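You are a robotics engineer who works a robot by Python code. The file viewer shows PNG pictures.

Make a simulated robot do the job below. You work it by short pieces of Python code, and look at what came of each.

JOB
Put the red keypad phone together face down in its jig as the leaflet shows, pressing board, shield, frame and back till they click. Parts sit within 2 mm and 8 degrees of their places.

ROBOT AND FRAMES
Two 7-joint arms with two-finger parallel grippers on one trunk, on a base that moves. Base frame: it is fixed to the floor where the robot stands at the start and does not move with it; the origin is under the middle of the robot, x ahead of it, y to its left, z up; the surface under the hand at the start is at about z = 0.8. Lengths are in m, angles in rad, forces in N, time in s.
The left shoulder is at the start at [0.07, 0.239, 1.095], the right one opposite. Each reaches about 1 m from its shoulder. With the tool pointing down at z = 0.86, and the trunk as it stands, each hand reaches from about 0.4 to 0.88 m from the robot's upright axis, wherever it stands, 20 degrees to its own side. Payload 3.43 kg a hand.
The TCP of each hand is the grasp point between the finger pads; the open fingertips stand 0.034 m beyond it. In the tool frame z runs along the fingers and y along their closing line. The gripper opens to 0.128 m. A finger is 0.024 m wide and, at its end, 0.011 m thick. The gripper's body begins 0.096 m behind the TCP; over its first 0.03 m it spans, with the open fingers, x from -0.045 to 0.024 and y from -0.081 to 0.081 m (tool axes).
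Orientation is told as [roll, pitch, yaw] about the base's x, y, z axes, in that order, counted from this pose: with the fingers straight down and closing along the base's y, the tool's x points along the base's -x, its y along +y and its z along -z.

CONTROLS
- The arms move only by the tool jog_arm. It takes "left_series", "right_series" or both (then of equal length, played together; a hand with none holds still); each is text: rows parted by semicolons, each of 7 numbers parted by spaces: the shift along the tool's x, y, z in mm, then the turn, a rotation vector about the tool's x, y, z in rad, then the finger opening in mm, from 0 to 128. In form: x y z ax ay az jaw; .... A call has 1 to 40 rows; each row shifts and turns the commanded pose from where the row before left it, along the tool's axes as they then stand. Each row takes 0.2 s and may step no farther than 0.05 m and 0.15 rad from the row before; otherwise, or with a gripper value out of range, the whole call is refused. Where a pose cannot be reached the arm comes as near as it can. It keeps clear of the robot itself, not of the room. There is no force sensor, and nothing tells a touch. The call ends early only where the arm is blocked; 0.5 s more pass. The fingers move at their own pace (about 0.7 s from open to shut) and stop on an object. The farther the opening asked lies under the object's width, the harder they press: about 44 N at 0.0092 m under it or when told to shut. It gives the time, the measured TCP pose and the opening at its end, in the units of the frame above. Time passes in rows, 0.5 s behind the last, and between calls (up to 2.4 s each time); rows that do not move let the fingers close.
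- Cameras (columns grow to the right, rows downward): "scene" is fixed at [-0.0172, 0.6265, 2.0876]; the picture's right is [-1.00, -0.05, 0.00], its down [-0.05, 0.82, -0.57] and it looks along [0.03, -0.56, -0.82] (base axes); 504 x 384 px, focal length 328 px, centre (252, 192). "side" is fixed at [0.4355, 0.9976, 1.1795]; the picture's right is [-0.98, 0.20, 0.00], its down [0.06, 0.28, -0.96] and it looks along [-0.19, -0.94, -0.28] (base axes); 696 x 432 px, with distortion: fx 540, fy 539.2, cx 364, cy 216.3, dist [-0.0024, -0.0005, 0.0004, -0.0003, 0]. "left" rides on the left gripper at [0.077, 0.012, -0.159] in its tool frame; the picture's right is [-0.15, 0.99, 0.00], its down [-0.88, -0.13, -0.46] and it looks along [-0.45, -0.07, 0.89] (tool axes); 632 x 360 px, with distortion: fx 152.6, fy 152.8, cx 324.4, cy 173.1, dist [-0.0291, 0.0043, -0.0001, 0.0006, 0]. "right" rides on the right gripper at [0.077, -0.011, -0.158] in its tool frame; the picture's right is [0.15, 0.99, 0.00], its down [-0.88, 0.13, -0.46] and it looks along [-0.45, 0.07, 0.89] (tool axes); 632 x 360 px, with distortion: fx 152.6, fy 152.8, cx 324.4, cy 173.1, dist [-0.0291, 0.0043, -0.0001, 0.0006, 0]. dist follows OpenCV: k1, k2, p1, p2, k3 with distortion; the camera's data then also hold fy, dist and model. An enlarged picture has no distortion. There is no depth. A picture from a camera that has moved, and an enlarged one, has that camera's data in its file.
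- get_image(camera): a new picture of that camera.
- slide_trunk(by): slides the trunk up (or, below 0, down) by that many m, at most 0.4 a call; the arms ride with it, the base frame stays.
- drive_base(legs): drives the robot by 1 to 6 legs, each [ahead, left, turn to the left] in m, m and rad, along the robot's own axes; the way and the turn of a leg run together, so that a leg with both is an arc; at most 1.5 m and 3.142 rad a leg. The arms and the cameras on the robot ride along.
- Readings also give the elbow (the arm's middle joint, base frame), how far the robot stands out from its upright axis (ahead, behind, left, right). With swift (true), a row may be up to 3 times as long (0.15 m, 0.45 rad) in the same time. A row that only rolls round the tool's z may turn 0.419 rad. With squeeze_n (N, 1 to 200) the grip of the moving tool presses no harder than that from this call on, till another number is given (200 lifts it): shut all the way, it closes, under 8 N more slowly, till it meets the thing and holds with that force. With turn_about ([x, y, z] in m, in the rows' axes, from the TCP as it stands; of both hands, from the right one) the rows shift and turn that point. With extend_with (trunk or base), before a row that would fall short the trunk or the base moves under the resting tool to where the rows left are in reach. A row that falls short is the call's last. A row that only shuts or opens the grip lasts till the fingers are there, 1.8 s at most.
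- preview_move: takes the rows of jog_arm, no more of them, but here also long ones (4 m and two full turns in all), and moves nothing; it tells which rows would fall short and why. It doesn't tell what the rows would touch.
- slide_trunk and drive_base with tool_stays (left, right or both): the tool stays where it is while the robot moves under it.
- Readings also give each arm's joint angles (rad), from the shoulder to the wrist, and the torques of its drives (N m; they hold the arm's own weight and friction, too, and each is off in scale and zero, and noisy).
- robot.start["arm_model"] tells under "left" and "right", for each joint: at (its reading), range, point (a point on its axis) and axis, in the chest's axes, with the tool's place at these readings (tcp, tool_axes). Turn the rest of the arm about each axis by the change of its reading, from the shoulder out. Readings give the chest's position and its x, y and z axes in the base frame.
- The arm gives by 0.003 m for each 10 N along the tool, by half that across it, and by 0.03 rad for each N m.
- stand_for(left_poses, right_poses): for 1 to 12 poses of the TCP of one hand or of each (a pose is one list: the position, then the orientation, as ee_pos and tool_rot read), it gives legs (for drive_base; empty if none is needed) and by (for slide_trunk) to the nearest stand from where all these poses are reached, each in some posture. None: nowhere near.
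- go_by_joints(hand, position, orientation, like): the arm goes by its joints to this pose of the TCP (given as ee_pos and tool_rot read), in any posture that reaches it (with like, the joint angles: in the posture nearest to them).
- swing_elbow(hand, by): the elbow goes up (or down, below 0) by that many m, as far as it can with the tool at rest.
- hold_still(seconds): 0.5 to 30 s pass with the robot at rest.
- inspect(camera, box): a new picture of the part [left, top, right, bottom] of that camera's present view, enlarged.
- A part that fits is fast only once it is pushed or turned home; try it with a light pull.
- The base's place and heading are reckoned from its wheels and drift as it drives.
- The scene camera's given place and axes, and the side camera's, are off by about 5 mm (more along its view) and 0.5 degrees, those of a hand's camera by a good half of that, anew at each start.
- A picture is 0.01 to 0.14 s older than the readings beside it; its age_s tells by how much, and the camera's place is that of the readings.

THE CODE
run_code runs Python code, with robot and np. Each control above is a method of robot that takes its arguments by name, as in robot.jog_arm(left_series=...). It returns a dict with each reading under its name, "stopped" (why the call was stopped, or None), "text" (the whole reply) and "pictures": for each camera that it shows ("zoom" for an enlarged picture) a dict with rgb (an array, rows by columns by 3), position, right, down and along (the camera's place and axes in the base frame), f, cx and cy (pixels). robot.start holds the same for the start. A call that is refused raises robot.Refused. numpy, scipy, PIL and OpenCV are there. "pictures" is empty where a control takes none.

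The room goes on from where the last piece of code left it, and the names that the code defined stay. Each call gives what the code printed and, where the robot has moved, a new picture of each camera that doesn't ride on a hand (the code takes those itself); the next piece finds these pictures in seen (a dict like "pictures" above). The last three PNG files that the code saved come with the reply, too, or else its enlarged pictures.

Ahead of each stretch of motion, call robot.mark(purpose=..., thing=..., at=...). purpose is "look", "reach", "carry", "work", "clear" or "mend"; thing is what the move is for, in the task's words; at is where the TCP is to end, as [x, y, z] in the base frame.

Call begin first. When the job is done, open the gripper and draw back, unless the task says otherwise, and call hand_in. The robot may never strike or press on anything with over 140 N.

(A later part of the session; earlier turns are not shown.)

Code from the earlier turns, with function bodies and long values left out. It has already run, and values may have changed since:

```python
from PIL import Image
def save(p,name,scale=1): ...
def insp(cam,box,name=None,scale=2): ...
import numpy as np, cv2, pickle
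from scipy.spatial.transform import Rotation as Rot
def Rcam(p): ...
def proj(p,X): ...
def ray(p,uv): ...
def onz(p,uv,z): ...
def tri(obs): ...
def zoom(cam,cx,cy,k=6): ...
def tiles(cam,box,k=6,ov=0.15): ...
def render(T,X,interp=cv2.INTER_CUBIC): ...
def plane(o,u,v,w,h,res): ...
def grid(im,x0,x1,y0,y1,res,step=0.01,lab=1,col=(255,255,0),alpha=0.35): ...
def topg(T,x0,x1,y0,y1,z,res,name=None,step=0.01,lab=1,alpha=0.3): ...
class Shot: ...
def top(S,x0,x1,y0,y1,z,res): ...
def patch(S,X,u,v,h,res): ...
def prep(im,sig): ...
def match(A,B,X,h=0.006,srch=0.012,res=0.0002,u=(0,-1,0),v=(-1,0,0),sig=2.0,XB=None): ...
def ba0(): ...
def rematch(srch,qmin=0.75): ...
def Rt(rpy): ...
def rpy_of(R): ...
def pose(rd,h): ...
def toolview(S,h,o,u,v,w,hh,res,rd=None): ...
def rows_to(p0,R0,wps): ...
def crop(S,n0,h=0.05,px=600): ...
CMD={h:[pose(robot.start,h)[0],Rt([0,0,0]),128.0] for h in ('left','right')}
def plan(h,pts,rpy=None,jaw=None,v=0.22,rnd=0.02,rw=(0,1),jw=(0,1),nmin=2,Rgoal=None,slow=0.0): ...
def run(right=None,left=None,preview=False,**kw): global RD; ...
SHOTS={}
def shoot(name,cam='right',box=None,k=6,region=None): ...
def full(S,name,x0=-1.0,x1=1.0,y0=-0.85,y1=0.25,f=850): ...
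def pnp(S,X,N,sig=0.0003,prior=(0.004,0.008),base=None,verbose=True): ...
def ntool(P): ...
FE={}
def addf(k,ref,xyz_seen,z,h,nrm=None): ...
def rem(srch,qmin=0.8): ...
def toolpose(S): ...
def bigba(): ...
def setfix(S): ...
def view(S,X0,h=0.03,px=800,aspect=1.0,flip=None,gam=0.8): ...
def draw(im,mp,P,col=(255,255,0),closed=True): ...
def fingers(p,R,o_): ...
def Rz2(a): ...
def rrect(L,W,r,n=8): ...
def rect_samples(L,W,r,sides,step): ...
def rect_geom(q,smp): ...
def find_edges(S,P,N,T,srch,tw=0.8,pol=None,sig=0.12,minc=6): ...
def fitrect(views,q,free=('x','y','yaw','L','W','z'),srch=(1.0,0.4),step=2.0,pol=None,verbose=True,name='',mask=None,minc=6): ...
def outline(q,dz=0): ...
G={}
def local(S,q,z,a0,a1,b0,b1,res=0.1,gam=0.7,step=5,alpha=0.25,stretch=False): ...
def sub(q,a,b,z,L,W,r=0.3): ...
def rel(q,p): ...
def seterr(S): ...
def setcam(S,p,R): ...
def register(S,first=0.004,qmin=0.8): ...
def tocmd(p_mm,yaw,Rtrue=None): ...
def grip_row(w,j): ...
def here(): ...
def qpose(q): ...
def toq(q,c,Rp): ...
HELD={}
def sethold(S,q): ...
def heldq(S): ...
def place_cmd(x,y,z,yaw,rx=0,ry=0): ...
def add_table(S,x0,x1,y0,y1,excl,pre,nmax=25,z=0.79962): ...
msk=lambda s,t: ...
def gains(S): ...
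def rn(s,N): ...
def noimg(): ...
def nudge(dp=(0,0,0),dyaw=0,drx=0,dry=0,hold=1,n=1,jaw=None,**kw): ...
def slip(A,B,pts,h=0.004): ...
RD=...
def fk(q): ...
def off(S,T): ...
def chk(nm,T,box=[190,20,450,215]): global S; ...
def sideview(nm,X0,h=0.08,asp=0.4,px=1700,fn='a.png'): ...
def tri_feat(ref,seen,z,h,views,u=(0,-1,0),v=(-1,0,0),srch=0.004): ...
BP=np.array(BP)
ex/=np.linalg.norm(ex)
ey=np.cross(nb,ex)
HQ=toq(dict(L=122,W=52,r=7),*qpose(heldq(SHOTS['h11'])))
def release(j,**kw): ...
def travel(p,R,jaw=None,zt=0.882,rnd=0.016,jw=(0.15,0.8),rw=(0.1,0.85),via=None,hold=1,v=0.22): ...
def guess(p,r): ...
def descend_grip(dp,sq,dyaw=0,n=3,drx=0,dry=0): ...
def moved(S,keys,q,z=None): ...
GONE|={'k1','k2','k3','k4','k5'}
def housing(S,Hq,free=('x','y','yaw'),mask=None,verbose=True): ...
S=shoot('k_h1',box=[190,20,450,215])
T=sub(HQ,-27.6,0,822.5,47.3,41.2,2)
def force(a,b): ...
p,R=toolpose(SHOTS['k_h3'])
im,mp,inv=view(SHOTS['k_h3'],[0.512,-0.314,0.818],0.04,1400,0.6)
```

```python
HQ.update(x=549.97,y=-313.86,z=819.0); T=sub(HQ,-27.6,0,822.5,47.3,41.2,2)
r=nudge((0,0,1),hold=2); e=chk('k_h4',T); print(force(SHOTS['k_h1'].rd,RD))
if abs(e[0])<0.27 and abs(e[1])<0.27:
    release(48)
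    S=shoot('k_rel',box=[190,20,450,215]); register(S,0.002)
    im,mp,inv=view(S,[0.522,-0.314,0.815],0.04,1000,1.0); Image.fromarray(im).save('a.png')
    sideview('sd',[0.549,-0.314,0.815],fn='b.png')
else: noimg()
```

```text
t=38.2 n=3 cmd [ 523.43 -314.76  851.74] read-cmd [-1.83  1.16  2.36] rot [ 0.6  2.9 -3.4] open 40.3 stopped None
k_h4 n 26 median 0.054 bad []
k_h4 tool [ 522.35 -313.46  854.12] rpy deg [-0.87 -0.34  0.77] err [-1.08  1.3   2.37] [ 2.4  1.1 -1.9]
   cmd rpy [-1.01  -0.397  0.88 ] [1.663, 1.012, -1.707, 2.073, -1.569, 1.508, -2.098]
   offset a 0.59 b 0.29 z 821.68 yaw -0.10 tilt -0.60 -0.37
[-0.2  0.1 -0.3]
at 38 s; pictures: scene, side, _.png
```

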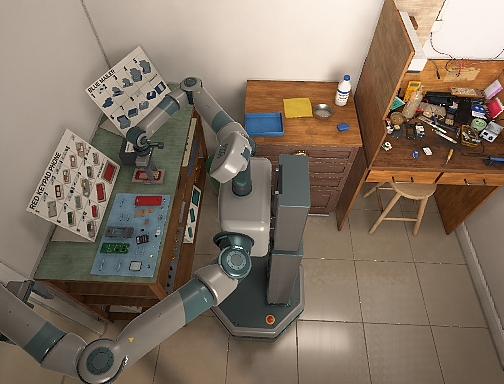

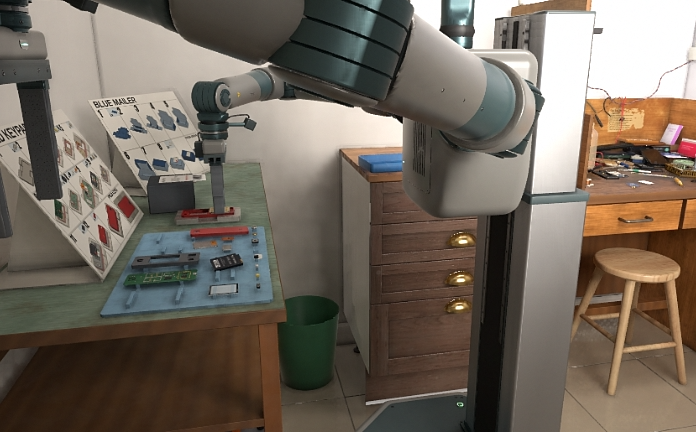

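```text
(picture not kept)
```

```python
def wtab(names,h):
    for nm in names:
        S_=SHOTS[nm]; pa,Ra=toolpose(S_); Wc=(S_.cmd[0]-h*S_.cmd[1][:,2])*1000; Wa=(pa-h*Ra[:,2])*1000
        print(f'{nm:8s}',np.round(Wc,2),np.round(Wa,2),np.round(np.degrees(rpy_of(S_.cmd[1])),2),np.round(np.degrees(rpy_of(Ra)),2))
names=['v1','v2','v3','h_grip','h_hov','h_hov2','h_hov41','h_hov62','h_hov70','h_hov71','h_hov72','h8','h9','h10','h11','k_hov','k_grip','k_h1','k_h2','k_h3','k_h4']
for h in (0.13,0.181,0.236): print(h); wtab(names,h)
```

```text
0.13
v1       [ 520. -140. 1110.] [ 518.62 -138.72 1112.38] [0. 0. 0.] [-0.04  0.02 -0.02]
v2       [ 565.   30. 1045.] [ 564.12   30.71 1046.23] [0. 0. 0.] [-0.07  0.12  0.  ]
v3       [ 602.  149. 1015.] [ 600.16  150.58 1016.84] [0. 0. 0.] [-0.3   0.09 -0.02]
h_grip   [604.54 147.62 974.65] [602.62 148.47 975.45] [ 0.3  -0.09  0.51] [ 0.13 -0.31  0.51]
h_hov    [ 550.89 -314.97  981.45] [ 548.39 -315.49  984.25] [ 0.19 -0.25  0.82] [ 0.36 -0.4   1.03]
h_hov2   [ 551.89 -314.16  976.66] [ 549.75 -314.54  978.78] [ 0.12 -0.15  0.58] [ 0.35 -0.33  0.55]
h_hov41  [ 551.52 -314.28  976.44] [ 549.99 -314.55  978.48] [ 0.06 -0.14  0.82] [ 0.35 -0.31  1.02]
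h_hov62  [ 550.92 -314.56  976.44] [ 548.86 -314.58  978.56] [ 0.06 -0.14  0.67] [ 0.35 -0.33  1.02]
h_hov70  [ 551.23 -314.76  976.44] [ 549.92 -314.56  978.62] [ 0.06 -0.14  0.5 ] [ 0.36 -0.25  0.51]
h_hov71  [ 550.94 -315.    976.44] [ 548.97 -314.51  978.6 ] [ 0.06 -0.14  0.69] [ 0.34 -0.25  0.52]
h_hov72  [ 551.32 -315.25  976.44] [ 549.94 -314.51  978.7 ] [ 0.06 -0.14  0.87] [ 0.33 -0.2   1.  ]
h8       [ 551.32 -314.11  976.43] [ 550.06 -313.69  978.69] [-0.44 -0.13  0.87] [-0.13 -0.15  1.03]
h9       [ 551.32 -314.11  974.43] [ 549.94 -314.2   977.75] [-0.44 -0.13  0.87] [-0.14 -0.16  1.02]
h10      [ 551.52 -313.61  974.43] [ 550.04 -313.96  977.33] [-0.44 -0.13  0.95] [-0.17 -0.1   1.01]
h11      [ 551.52 -313.11  971.43] [ 550.32 -313.17  974.56] [-0.44 -0.13  0.95] [-0.2  -0.16  1.  ]
k_hov    [497.6  77.8 982.8] [496.98  78.51 984.47] [0.  0.  0.5] [-0.14 -0.09  0.82]
k_grip   [496.6  77.8 974.8] [496.03  79.28 976.61] [0.  0.  0.5] [-0.27  0.04  0.73]
k_h1     [ 523.7  -313.62  982.74] [ 521.79 -312.53  984.95] [-0.5   0.13  0.88] [-0.4   0.    0.76]
k_h2     [ 523.24 -312.48  981.72] [ 521.78 -311.59  984.16] [-1.   -0.07  0.88] [-0.88  0.01  0.76]
k_h3     [ 522.49 -312.48  980.72] [ 520.62 -311.66  984.  ] [-1.01 -0.4   0.88] [-0.84 -0.42  0.74]
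k_h4     [ 522.49 -312.48  981.72] [ 521.56 -311.5   984.1 ] [-1.01 -0.4   0.88] [-0.87 -0.34  0.77]
0.181
v1       [ 520. -140. 1161.] [ 518.64 -138.69 1163.38] [0. 0. 0.] [-0.04  0.02 -0.02]
v2       [ 565.   30. 1096.] [ 564.23   30.77 1097.23] [0. 0. 0.] [-0.07  0.12  0.  ]
v3       [ 602.  149. 1066.] [ 600.24  150.85 1067.84] [0. 0. 0.] [-0.3   0.09 -0.02]
h_grip   [ 604.46  147.35 1025.65] [ 602.35  148.35 1026.44] [ 0.3  -0.09  0.51] [ 0.13 -0.31  0.51]
h_hov    [ 550.67 -315.14 1032.44] [ 548.04 -315.82 1035.24] [ 0.19 -0.25  0.82] [ 0.36 -0.4   1.03]
h_hov2   [ 551.76 -314.27 1027.66] [ 549.47 -314.85 1029.77] [ 0.12 -0.15  0.58] [ 0.35 -0.33  0.55]
h_hov41  [ 551.4  -314.33 1027.44] [ 549.71 -314.87 1029.48] [ 0.06 -0.14  0.82] [ 0.35 -0.31  1.02]
h_hov62  [ 550.8  -314.61 1027.44] [ 548.57 -314.89 1029.56] [ 0.06 -0.14  0.67] [ 0.35 -0.33  1.02]
h_hov70  [ 551.11 -314.82 1027.44] [ 549.7  -314.88 1029.61] [ 0.06 -0.14  0.5 ] [ 0.36 -0.25  0.51]
h_hov71  [ 550.82 -315.06 1027.44] [ 548.75 -314.81 1029.6 ] [ 0.06 -0.14  0.69] [ 0.34 -0.25  0.52]
h_hov72  [ 551.2  -315.3  1027.44] [ 549.77 -314.81 1029.7 ] [ 0.06 -0.14  0.87] [ 0.33 -0.2   1.  ]
h8       [ 551.2  -313.72 1027.43] [ 549.93 -313.58 1029.69] [-0.44 -0.13  0.87] [-0.13 -0.15  1.03]
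h9       [ 551.2  -313.72 1025.43] [ 549.8  -314.07 1028.75] [-0.44 -0.13  0.87] [-0.14 -0.16  1.02]
h10      [ 551.4  -313.22 1025.43] [ 549.95 -313.81 1028.33] [-0.44 -0.13  0.95] [-0.17 -0.1   1.01]
h11      [ 551.4  -312.72 1022.43] [ 550.18 -313.   1025.56] [-0.44 -0.13  0.95] [-0.2  -0.16  1.  ]
k_hov    [ 497.6   77.8 1033.8] [ 496.9    78.64 1035.47] [0.  0.  0.5] [-0.14 -0.09  0.82]
k_grip   [ 496.6   77.8 1025.8] [ 496.06   79.52 1027.61] [0.  0.  0.5] [-0.27  0.04  0.73]
k_h1     [ 523.8  -313.17 1033.74] [ 521.79 -312.18 1035.95] [-0.5   0.13  0.88] [-0.4   0.    0.76]
k_h2     [ 523.17 -311.59 1032.72] [ 521.78 -310.8  1035.15] [-1.   -0.07  0.88] [-0.88  0.01  0.76]
k_h3     [ 522.13 -311.59 1031.71] [ 520.23 -310.92 1035.  ] [-1.01 -0.4   0.88] [-0.84 -0.42  0.74]
k_h4     [ 522.13 -311.59 1032.71] [ 521.25 -310.73 1035.09] [-1.01 -0.4   0.88] [-0.87 -0.34  0.77]
0.236
v1       [ 520. -140. 1216.] [ 518.65 -138.65 1218.38] [0. 0. 0.] [-0.04  0.02 -0.02]
v2       [ 565.   30. 1151.] [ 564.34   30.83 1152.22] [0. 0. 0.] [-0.07  0.12  0.  ]
v3       [ 602.  149. 1121.] [ 600.32  151.14 1122.84] [0. 0. 0.] [-0.3   0.09 -0.02]
h_grip   [ 604.38  147.06 1080.65] [ 602.06  148.22 1081.44] [ 0.3  -0.09  0.51] [ 0.13 -0.31  0.51]
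h_hov    [ 550.44 -315.33 1087.44] [ 547.66 -316.17 1090.24] [ 0.19 -0.25  0.82] [ 0.36 -0.4   1.03]
h_hov2   [ 551.61 -314.39 1082.66] [ 549.16 -315.19 1084.77] [ 0.12 -0.15  0.58] [ 0.35 -0.33  0.55]
h_hov41  [ 551.27 -314.39 1082.44] [ 549.42 -315.21 1084.47] [ 0.06 -0.14  0.82] [ 0.35 -0.31  1.02]
h_hov62  [ 550.67 -314.67 1082.44] [ 548.26 -315.23 1084.56] [ 0.06 -0.14  0.67] [ 0.35 -0.33  1.02]
h_hov70  [ 550.98 -314.87 1082.44] [ 549.46 -315.22 1084.61] [ 0.06 -0.14  0.5 ] [ 0.36 -0.25  0.51]
h_hov71  [ 550.69 -315.12 1082.44] [ 548.52 -315.14 1084.6 ] [ 0.06 -0.14  0.69] [ 0.34 -0.25  0.52]
h_hov72  [ 551.07 -315.36 1082.44] [ 549.59 -315.13 1084.7 ] [ 0.06 -0.14  0.87] [ 0.33 -0.2   1.  ]
h8       [ 551.07 -313.3  1082.43] [ 549.79 -313.46 1084.69] [-0.44 -0.13  0.87] [-0.13 -0.15  1.03]
h9       [ 551.07 -313.3  1080.43] [ 549.64 -313.94 1083.75] [-0.44 -0.13  0.87] [-0.14 -0.16  1.02]
h10      [ 551.27 -312.8  1080.43] [ 549.85 -313.65 1083.33] [-0.44 -0.13  0.95] [-0.17 -0.1   1.01]
h11      [ 551.27 -312.3  1077.43] [ 550.02 -312.8  1080.56] [-0.44 -0.13  0.95] [-0.2  -0.16  1.  ]
k_hov    [ 497.6   77.8 1088.8] [ 496.81   78.77 1090.47] [0.  0.  0.5] [-0.14 -0.09  0.82]
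k_grip   [ 496.6   77.8 1080.8] [ 496.09   79.79 1082.61] [0.  0.  0.5] [-0.27  0.04  0.73]
k_h1     [ 523.91 -312.68 1088.74] [ 521.78 -311.79 1090.95] [-0.5   0.13  0.88] [-0.4   0.    0.76]
k_h2     [ 523.09 -310.63 1087.71] [ 521.78 -309.95 1090.15] [-1.   -0.07  0.88] [-0.88  0.01  0.76]
k_h3     [ 521.73 -310.63 1086.7 ] [ 519.81 -310.12 1089.99] [-1.01 -0.4   0.88] [-0.84 -0.42  0.74]
k_h4     [ 521.73 -310.63 1087.7 ] [ 520.92 -309.89 1090.09] [-1.01 -0.4   0.88] [-0.87 -0.34  0.77]
at 38 s; pictures: none, as the robot has not moved
```

```python
HW=0.13
def wstep(dW=(0,0,0),drx=0,dry=0,dyaw=0,hold=2,n=1,**kw):
    """shift of the grid point W (mm) and turn about it"""
    p,R,j=CMD['right']; W=p-HW*R[:,2]; w=[]
    for i in range(1,n+1):
        a=i/n; R1=Rot.from_rotvec(np.radians([drx,dry,dyaw])*a).as_matrix()@R; w.append((W+np.array(dW)*a/1000+HW*R1[:,2],R1,j))
    return run(right=w+[w[-1]]*hold,**kw)
def werr(S):
    pa,Ra=toolpose(S); return ((pa-HW*Ra[:,2])-(S.cmd[0]-HW*S.cmd[1][:,2]))*1000
r=wstep((0.9,0,0),dry=0.42); e=chk('k_h5',T); print(werr(S))
if abs(e[0])<0.27 and abs(e[1])<0.3:
    release(48)
    S=shoot('k_rel',box=[190,20,450,215]); register(S,0.002)
    im,mp,inv=view(S,[0.522,-0.314,0.815],0.04,1000,1.0); Image.fromarray(im).save('a.png')
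    sideview('sd',[0.549,-0.314,0.815],fn='b.png')
else: noimg()
```

```text
t=38.9 n=3 cmd [ 523.38 -314.76  851.74] read-cmd [-2.08  1.26  2.46] rot [ 0.6 -6.4 -3.4] open 40.3 stopped None
k_h5 n 26 median 0.049 bad []
k_h5 tool [ 522.18 -313.41  854.28] rpy deg [-0.91 -0.42  0.75] err [-1.19  1.35  2.54] [ 1.8 -7.7 -2.2]
   cmd rpy [-1.003  0.023  0.88 ] [1.665, 1.014, -1.707, 2.075, -1.571, 1.508, -2.096]
   offset a 0.47 b 0.32 z 821.84 yaw -0.12 tilt -0.63 -0.46
[-2.196   1.123   2.5361]
at 39 s; pictures: scene, side, _.png
```

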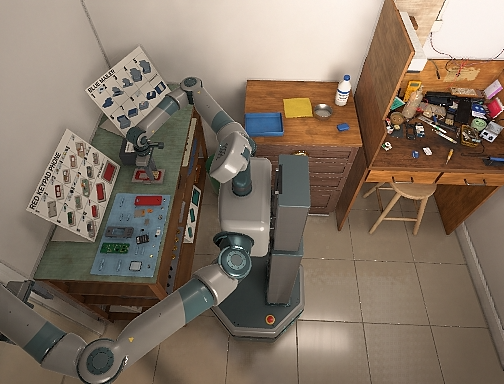

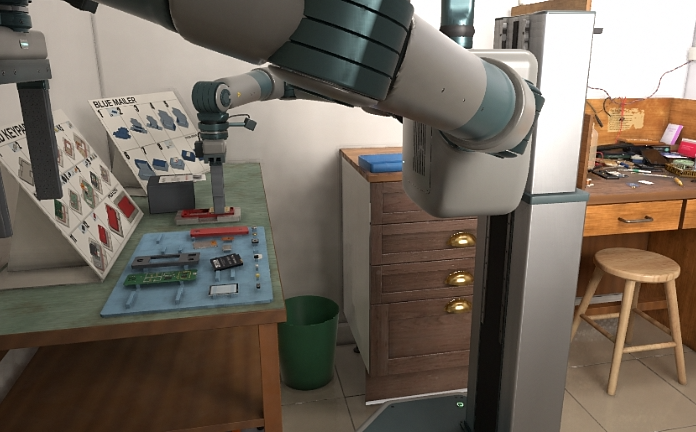

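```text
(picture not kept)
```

```python
r=nudge(dry=0.22,hold=2); e=chk('k_h6',T); print(werr(S))
if abs(e[0])<0.35 and abs(e[1])<0.36:
    release(48)
    S=shoot('k_rel',box=[190,20,450,215]); register(S,0.002)
    im,mp,inv=view(S,[0.522,-0.314,0.815],0.04,1000,1.0); Image.fromarray(im).save('a.png')
    sideview('sd',[0.549,-0.314,0.815],fn='b.png')
else: noimg()
```

```text
t=39.6 n=3 cmd [ 523.38 -314.76  851.74] read-cmd [-1.88  1.16  2.26] rot [-1.5 -0.3 -3.4] open 40.3 stopped None
k_h6 n 26 median 0.055 bad []
k_h6 tool [ 522.38 -313.47  854.09] rpy deg [-0.9   0.12  0.74] err [-1.    1.29  2.35] [ 1.8 -2.1 -2.5]
   cmd rpy [-1.     0.243  0.88 ] [1.663, 1.011, -1.707, 2.066, -1.562, 1.513, -2.101]
   offset a 0.36 b 0.26 z 821.64 yaw -0.13 tilt -0.62 0.08
[-1.2673  1.0491  2.3499]
at 40 s; pictures: scene, side, _.png
```

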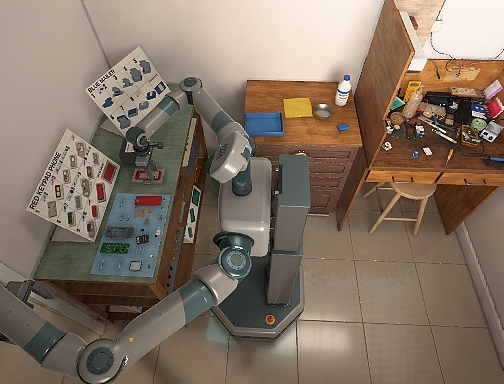

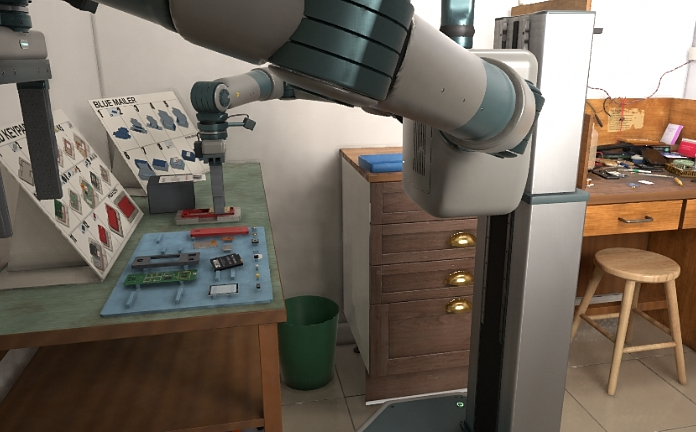

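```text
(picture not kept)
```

```python
release(48)
S=shoot('k_rel',box=[190,20,450,215]); register(S,0.002)
im,mp,inv=view(S,[0.522,-0.314,0.815],0.04,1000,1.0); Image.fromarray(im).save('a.png')
sideview('sd',[0.549,-0.314,0.815],fn='b.png');
```

```text
t=40.2 n=1 cmd [ 523.38 -314.76  851.74] read-cmd [-1.98  1.26  2.26] rot [ 0.5 -0.2 -3.4] open 48.4 stopped None
k_rel n 26 median 0.054 bad []
k_rel tool [ 522.25 -313.41  854.13] rpy deg [-0.86  0.18  0.73] err [-1.13  1.35  2.38] [ 2.4 -1.1 -2.6]
at 40 s; pictures: scene, side, a.png, b.png
```

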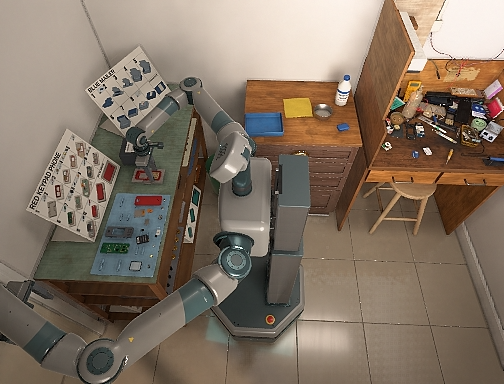

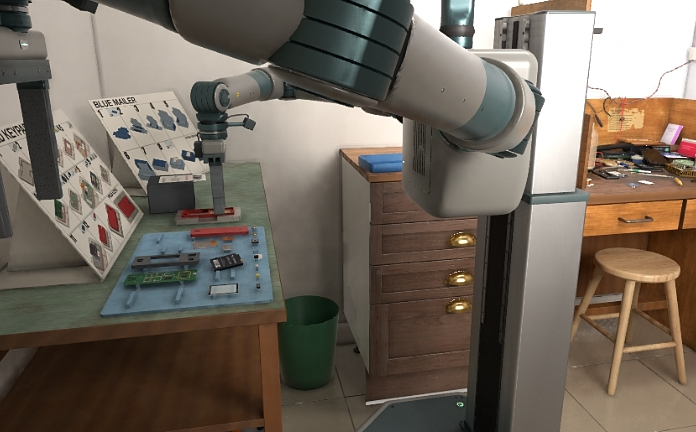

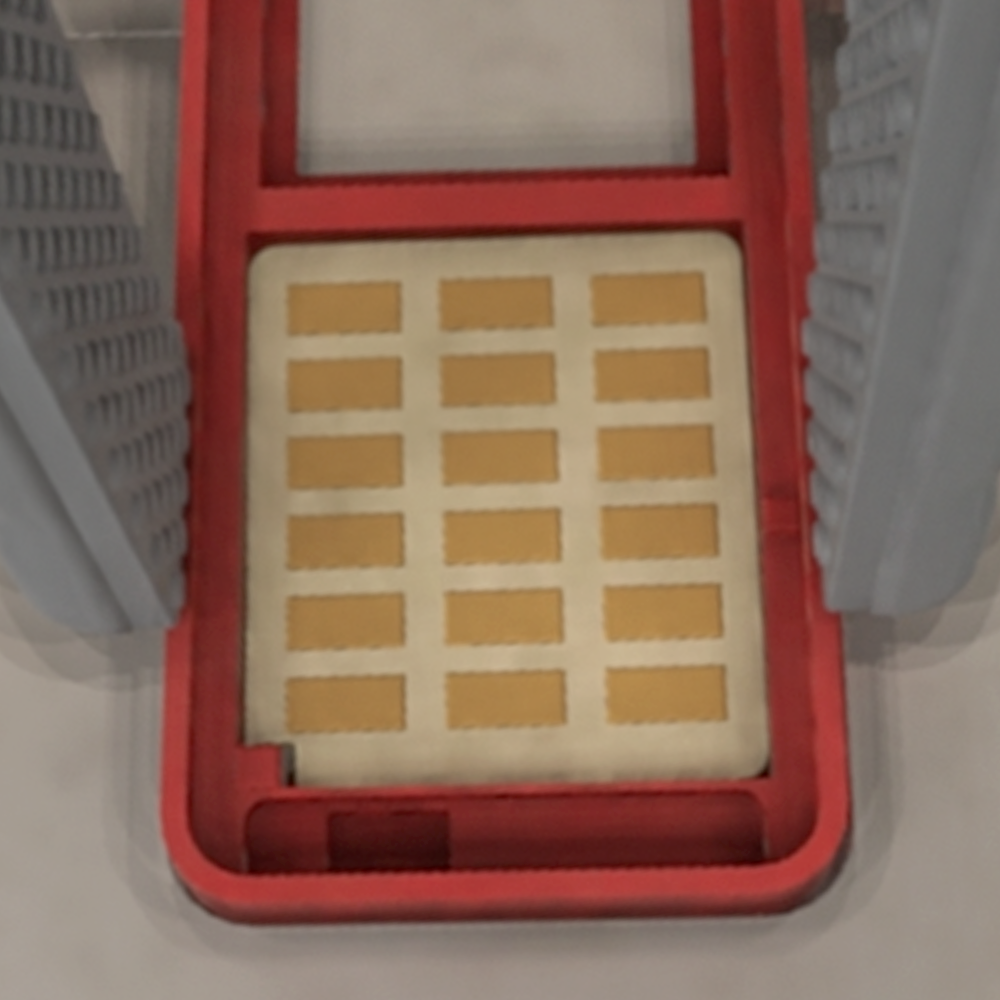

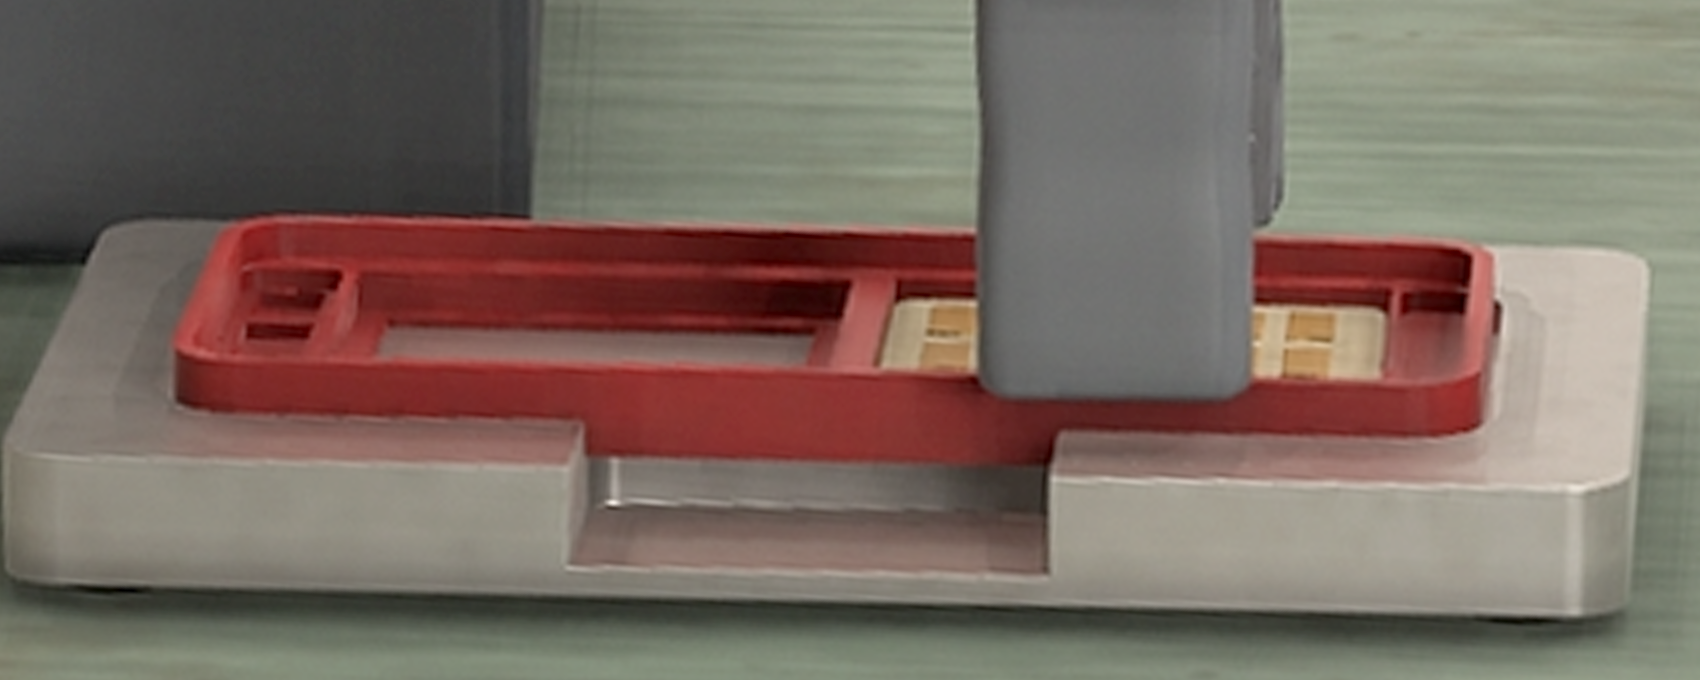

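```python
robot.mark(purpose='reach',thing='screen window',at=[0.4955,0.1483,0.8455])
guess([-0.7,0.7,1.7],[-3,0,2])
p,R=tocmd([495.5,148.3,852.4],0.6)
r=run(right=travel(p,R,jaw=45,zt=0.878))
S=shoot('l_hov',box=[190,10,450,215]); register(S)
G['lens']=fitrect([('v3','FBLR'),('left0','FBLR'),('v2','FBL'),('v1','FL'),(S,'FLR'),('k_hov','FL')],G['lens'],name='lens',srch=(0.5,))
full(S,'a.png',-0.9,0.9,-1.1,0.3,600)
sideview('sd',[0.549,-0.314,0.815],fn='b.png');
```

```text
t=44.7 n=17 cmd [496.2 147.6 850.7] read-cmd [-1.1  1.1  1. ] rot [-4.  -1.   3.5] open 46.1 stopped None
l_hov n 10 median 0.063 bad []
l_hov tool [496.32 149.19 852.14] rpy deg [-0.07 -0.17  0.74] err [0.12 1.59 1.44] [-4.2 -3.   4.5]
lens x=495.59 y=148.27 yaw=0.50 L=46.27 W=38.20 z=812.40 r=1.00  | v3 F18:+0.04 B18:+0.05 L22:+0.04 R22:+0.05 | left0 F18:-0.04 B18:-0.01 L22:-0.02 R22:-0.09 | v2 F18:-0.01 B18:-0.03 L22:+0.01 | v1 F18:-0.14 L22:-0.10 | l_hov F18:+0.01 L22:-0.02 R21:+0.01 | k_hov F12:+0.09 L22:+0.01
at 45 s; pictures: scene, side, a.png, b.png
```

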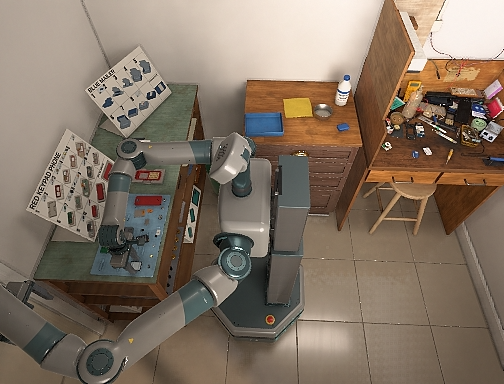

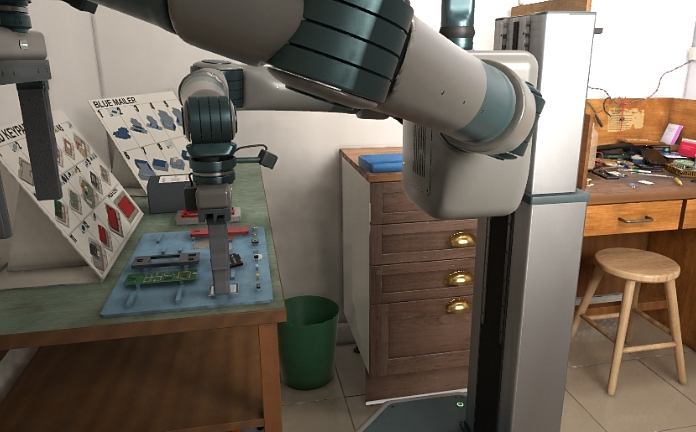

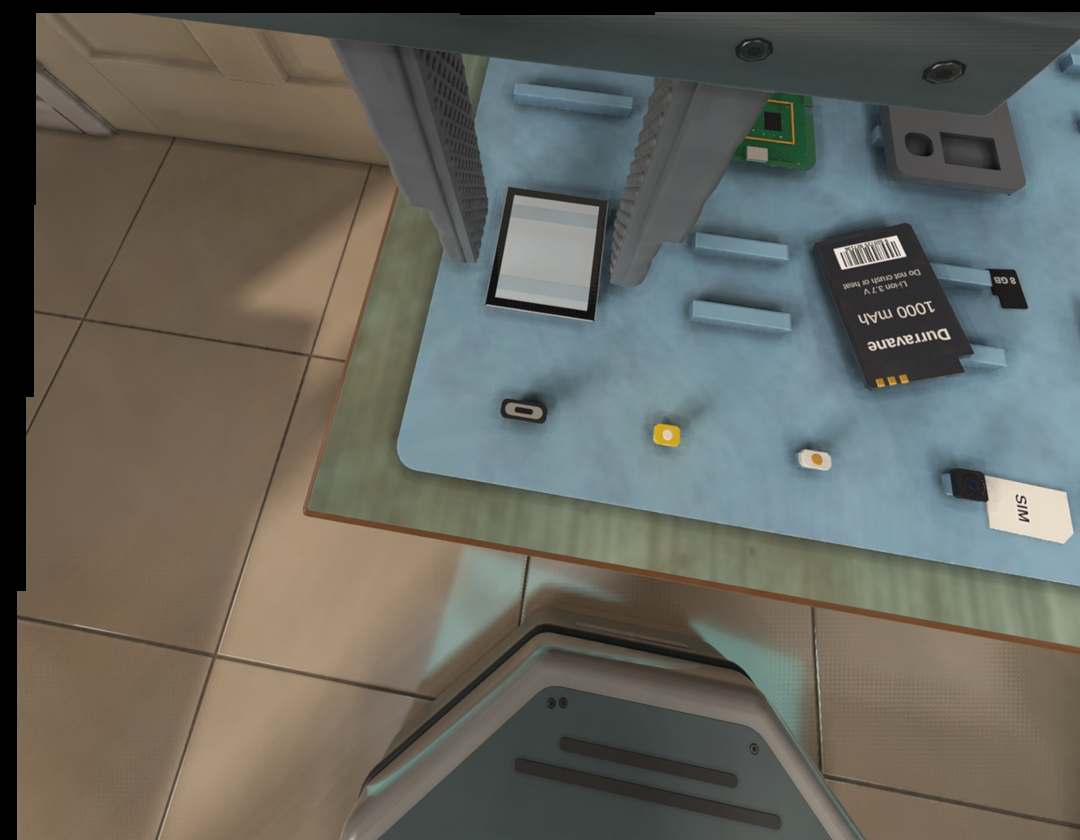

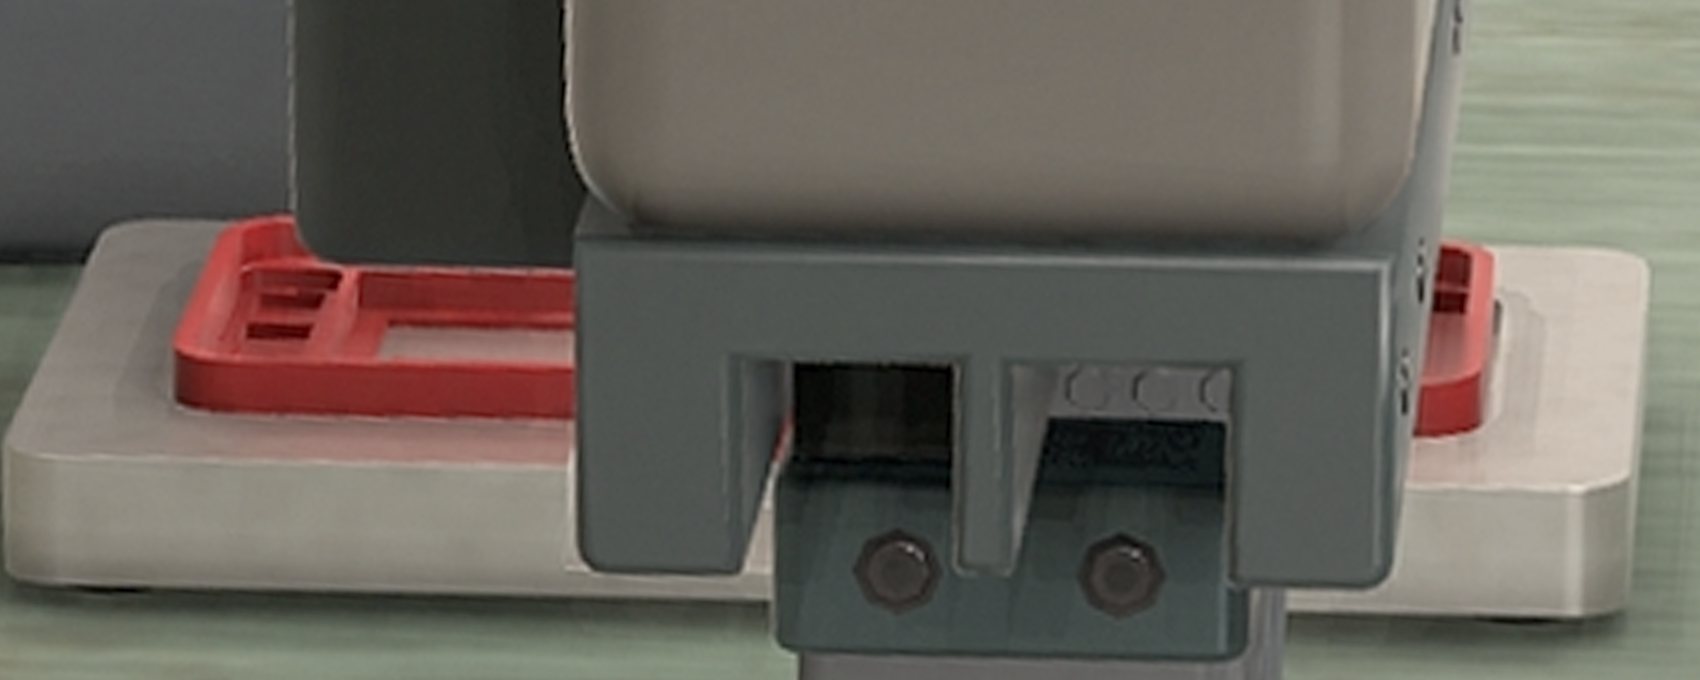

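```python
for i in (0,1,3,4,5,6):
    FE[f'bat{i}']={'X':BP[i]/1000,'ref':'v3','h':0.0035,'u':-ey,'v':-ex,'ob':{}}
S=SHOTS['l_hov']; register(S,0.002)
im=add_table(SHOTS['k_hov'],0.395,0.422,-0.06,0.21,[],'w',1) if False else None
p,R=toolpose(S); print(p*1000)
r=descend_grip((-1,-1,-7),5)
GONE|={'l1','l2','l3','l4'}
S=shoot('l_grip',box=[190,10,450,215]); register(S,0.003)
q=moved(S,['l1','l2','l3','l4'],G['lens']); sethold(S,q)
im,mp,inv=view(S,[0.496,0.148,0.812],0.04,900,1.0); draw(im,mp,outline(q)); Image.fromarray(im).save('a.png')
sideview('sd',[0.496,0.148,0.812],0.035,0.5,1000,'b.png');
```

```text
l_hov n 16 median 0.062 bad []
l_hov tool [496.27 149.14 852.27] rpy deg [-0.04 -0.2   0.74] err [0.07 1.54 1.57] [-3.6 -3.5  4.4]
[496.2699 149.1431 852.2656]
t=47.1 n=5 cmd [495.2 146.6 843.7] read-cmd [0.9 1.4 1.4] rot [-3.  -4.   3.5] open 38.5 stopped None
l_grip n 12 median 0.060 bad []
l_grip tool [495.61 147.51 845.89] rpy deg [ 0.14 -0.4   0.72] err [0.41 0.91 2.19] [-0.4 -7.   4. ]
moved 4 [ 1.31 -0.58] deg -0.35 scale 1.0114
in hand [-1.05  0.08 33.5 ] [-0.15  0.4  -0.56]
at 47 s; pictures: scene, side, a.png, b.png
```

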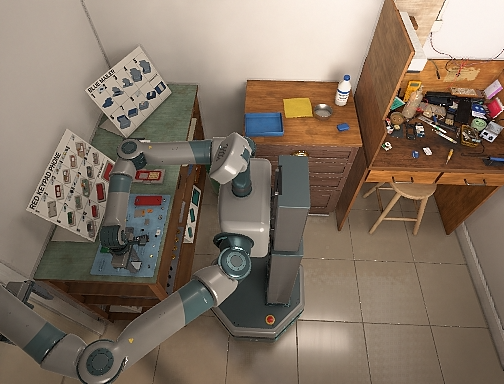

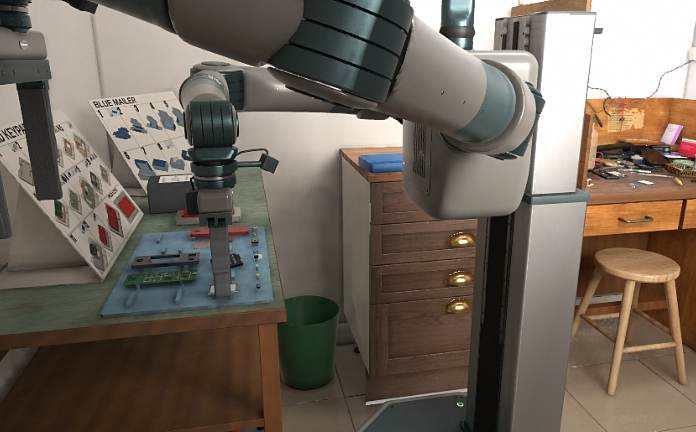

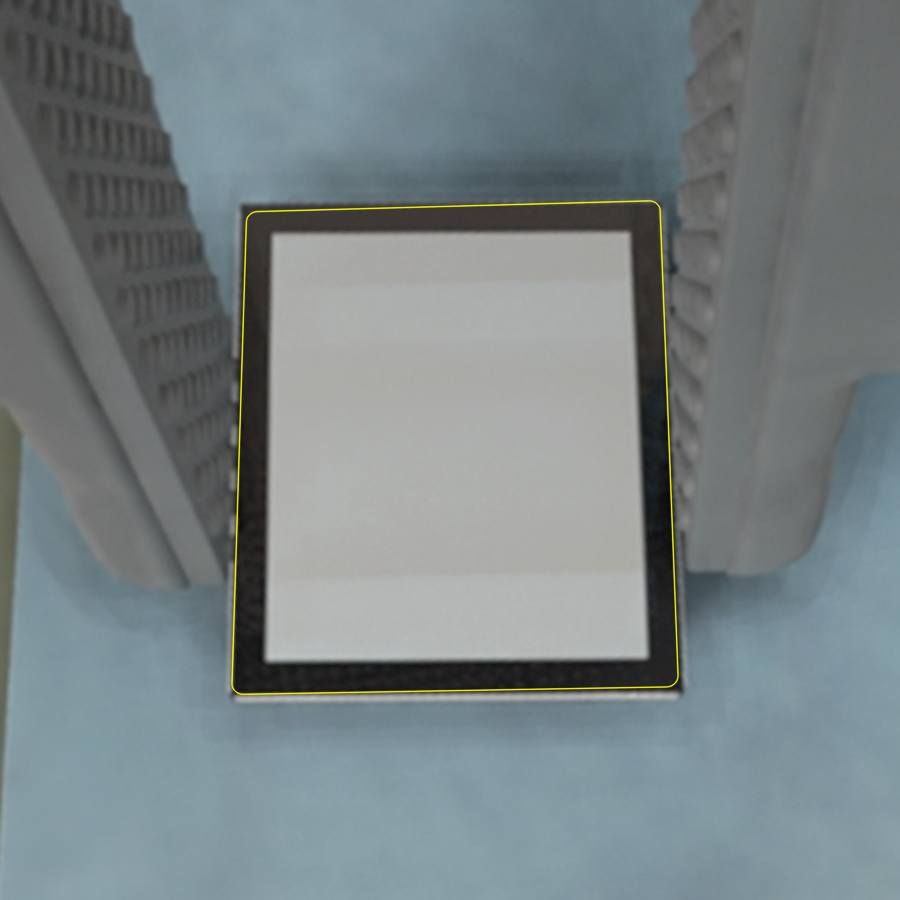

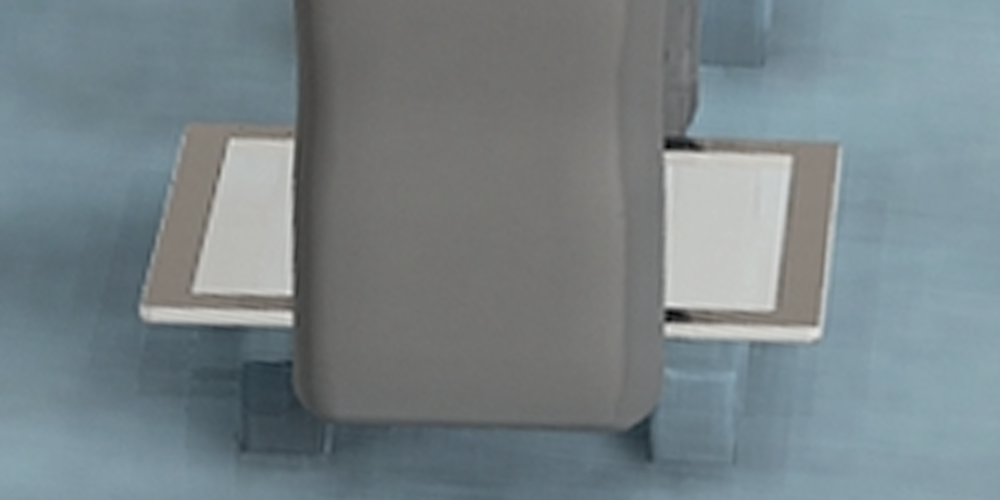

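```python
Sd=SHOTS['sd']; S=SHOTS['l_grip']
li=fitrect([('v3','FBLR'),('left0','FBLR'),('v2','FBLR'),('l_hov','FBLR'),('k_hov','BL'),('side1','FB')],dict(G['lens'],L=40.1,W=32.2,r=0.3),pol=(-1,-1,-1),name='inner at rest',srch=(0.6,0.4)); print(rel(G['lens'],li))
q0=dict(li,x=495.8,y=147.6,z=815,yaw=0.7,rx=2,ry=0)
q=fitrect([(S,'FBLR')],q0,free=('x','y','yaw','z','rx','ry'),pol=(-1,-1,-1),srch=(1.2,0.5),name='mono')
q=fitrect([(S,'FBLR'),(Sd,'FBLR')],q,free=('x','y','yaw','z','rx','ry'),pol=(-1,-1,-1),srch=(0.8,0.5),name='stereo',mask=None)
im,mp,inv=view(Sd,[0.496,0.148,0.813],0.03,1200,0.4); draw(im,mp,outline(q)); draw(im,mp,outline(dict(q,L=46.27,W=38.2)),(0,255,255))
im2,mp,inv=view(S,[0.496,0.148,0.813],0.03,1200,0.8); draw(im2,mp,outline(q)); draw(im2,mp,outline(dict(q,L=46.27,W=38.2)),(0,255,255))
Image.fromarray(np.vstack([im,im2])).save('a.png')
```

```text
inner at rest x=495.62 y=148.28 yaw=0.52 L=40.43 W=32.66 z=812.34 r=0.30  | v3 F16:-0.01 B16:-0.02 L20:-0.02 R20:-0.03 | left0 F16:+0.00 B16:+0.00 L20:+0.07 R20:-0.00 | v2 F16:+0.02 B16:+0.01 L20:+0.02 R20:+0.01 | l_hov F16:+0.04 B16:+0.00 L20:-0.04 R20:+0.02 | k_hov B16:+0.03 L20:-0.01 | side1 F16:-0.06 B16:-0.18
[ 0.03  0.   -0.06  0.02 40.43 32.66]
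mono x=496.21 y=147.51 yaw=0.71 L=40.43 W=32.66 z=814.03 r=0.30 rx=4.02 ry=-0.45  | l_grip F16:+0.00 B16:+0.00 L20:-0.00 R20:+0.01
stereo x=496.29 y=147.52 yaw=0.68 L=40.43 W=32.66 z=813.83 r=0.30 rx=3.78 ry=-0.46  | l_grip F16:+0.02 B16:+0.02 L20:+0.01 R20:+0.02 | sd F16:-0.18 B16:-0.09 L8:+0.00 R8:+0.02
at 47 s; pictures: a.png
```

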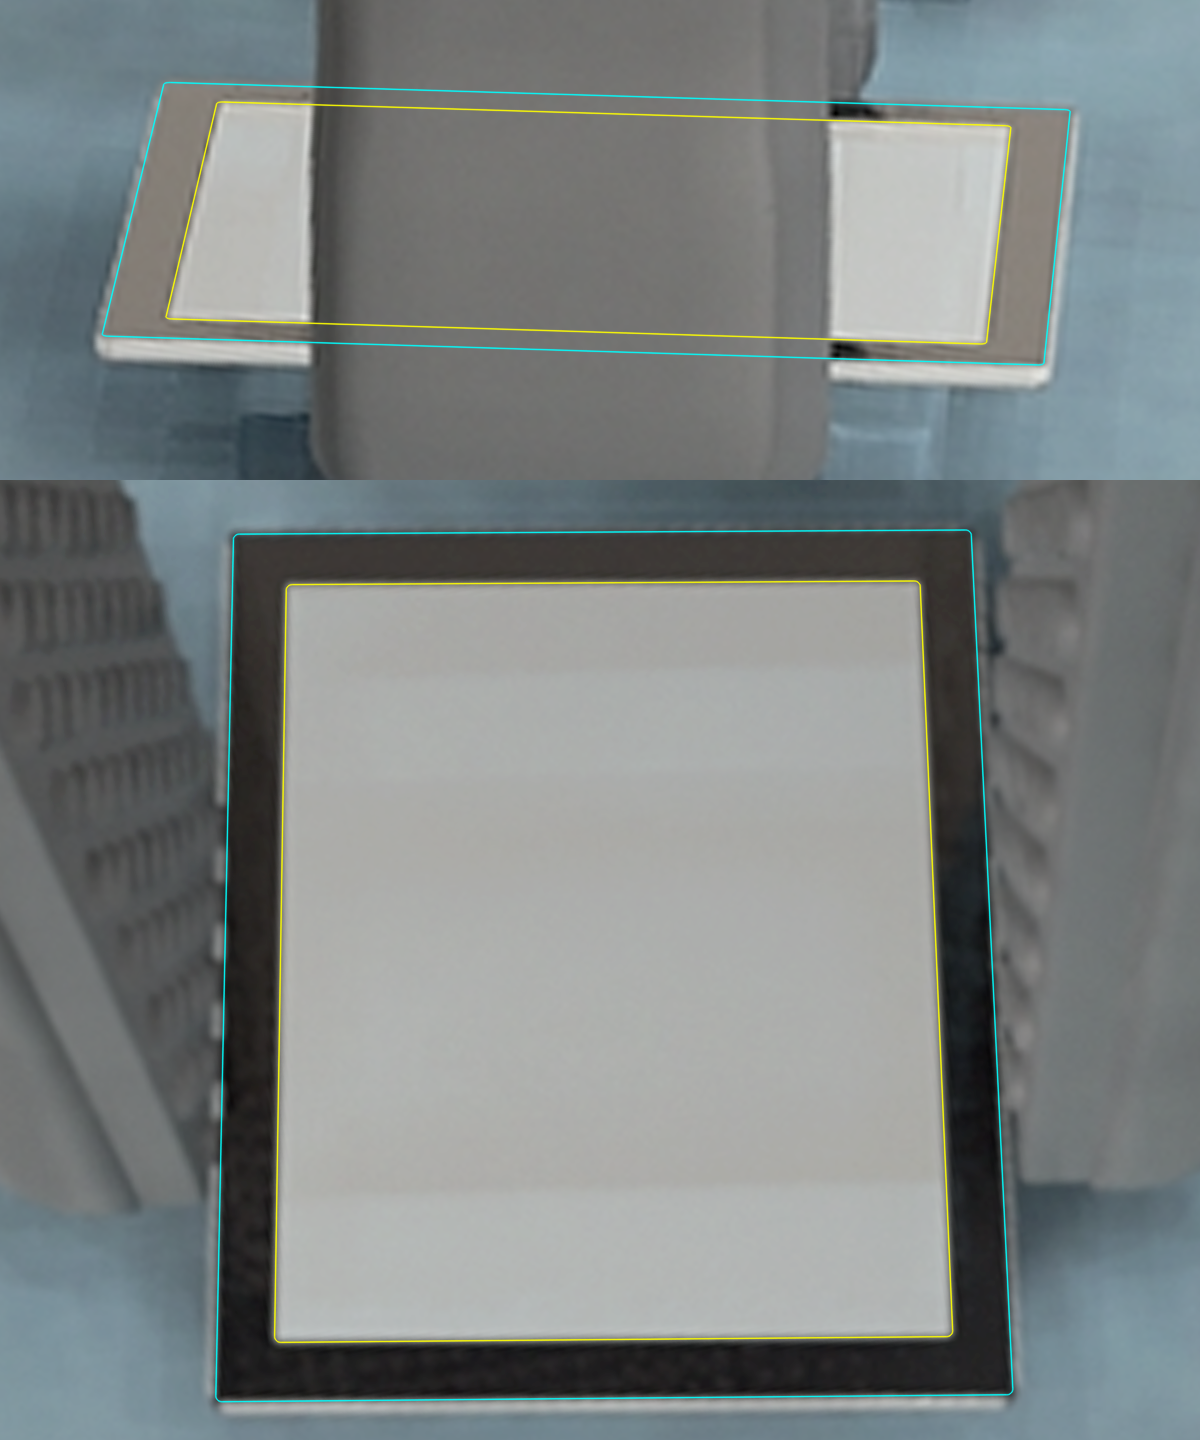

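```python
sethold(S,dict(q,z=813.85)); LI=dict(q)
def level_cmd(T,ztcp,turn=0):
    R=Rt([0,0,0]); yaw_in=Rot.from_matrix(R@HELD['R']).as_euler('xyz',degrees=True)[2]
    y=(T['yaw']-yaw_in+180)%360-180; R=Rt([0,0,np.radians(y)]); c=R@HELD['c']*1000
    return tocmd([T['x']-c[0],T['y']-c[1],ztcp],y)
T=sub(HQ,23.7,0,822.5,47.3,39.2,1)
robot.mark(purpose='carry',thing='screen window',at=[T['x']/1000,T['y']/1000,0.8545])
guess([-1.3,1.2,2.3],[2,-1.5,-1.5])
p,R=level_cmd(T,855.2)
r=run(right=travel(p,R,zt=0.878,v=0.2))
S=shoot('l_h1',box=[190,20,450,215]); register(S)
q=fitrect([(S,'FBLR')],heldq(S),free=('x','y','yaw','z','rx','ry'),pol=(-1,-1,-1),srch=(1.0,0.5),name='mono'); print({k:round(float(v),2) for k,v in heldq(S).items()})
h1,xb=housing(S,HQ); e=off(S,T)
im,mp,inv=view(S,[0.555,-0.314,0.818],0.045,800,1.7); draw(im,mp,outline(h1)); draw(im,mp,outline(heldq(S)),(0,255,255)); Image.fromarray(im).save('a.png')
sideview('sd',[0.549,-0.314,0.815],fn='b.png');
```

```text
in hand [-0.46 -0.08 32.04] [ 3.63 -0.06 -0.03]
t=51.6 n=18 cmd [ 574.51 -314.66  852.9 ] read-cmd [-1.11 -0.74  2.5 ] rot [-1.   0.5 -2.2] open 38.5 stopped None
l_h1 n 20 median 0.059 bad []
l_h1 tool [ 572.84 -315.19  854.96] rpy deg [-0.11 -0.01  0.78] err [-1.67 -0.54  2.06] [ 0.1 -1.7 -2.5]
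mono x=573.26 y=-315.36 yaw=0.78 L=40.43 W=32.66 z=822.91 r=0.30 rx=3.78 ry=-0.34  | l_h1 F16:+0.00 B16:+0.00 L20:-0.00 R20:-0.01
{'x': 573.3, 'y': -315.33, 'yaw': 0.75, 'L': 40.43, 'W': 32.66, 'z': 822.91, 'r': 0.3, 'rx': 3.52, 'ry': -0.07}
housing L=122.07 W=52.10 r=7.00 x=549.69 y=-313.84 z=819.00 rx=0.00 ry=0.00 yaw=0.56  | l_h1 F19:-0.00 L44:+0.01 R39:+0.01
   x from the inner back edge 549.96
   offset a -0.39 b -1.80 z 822.91 yaw -0.06 tilt 3.52 -0.07
at 52 s; pictures: scene, side, a.png, b.png
```

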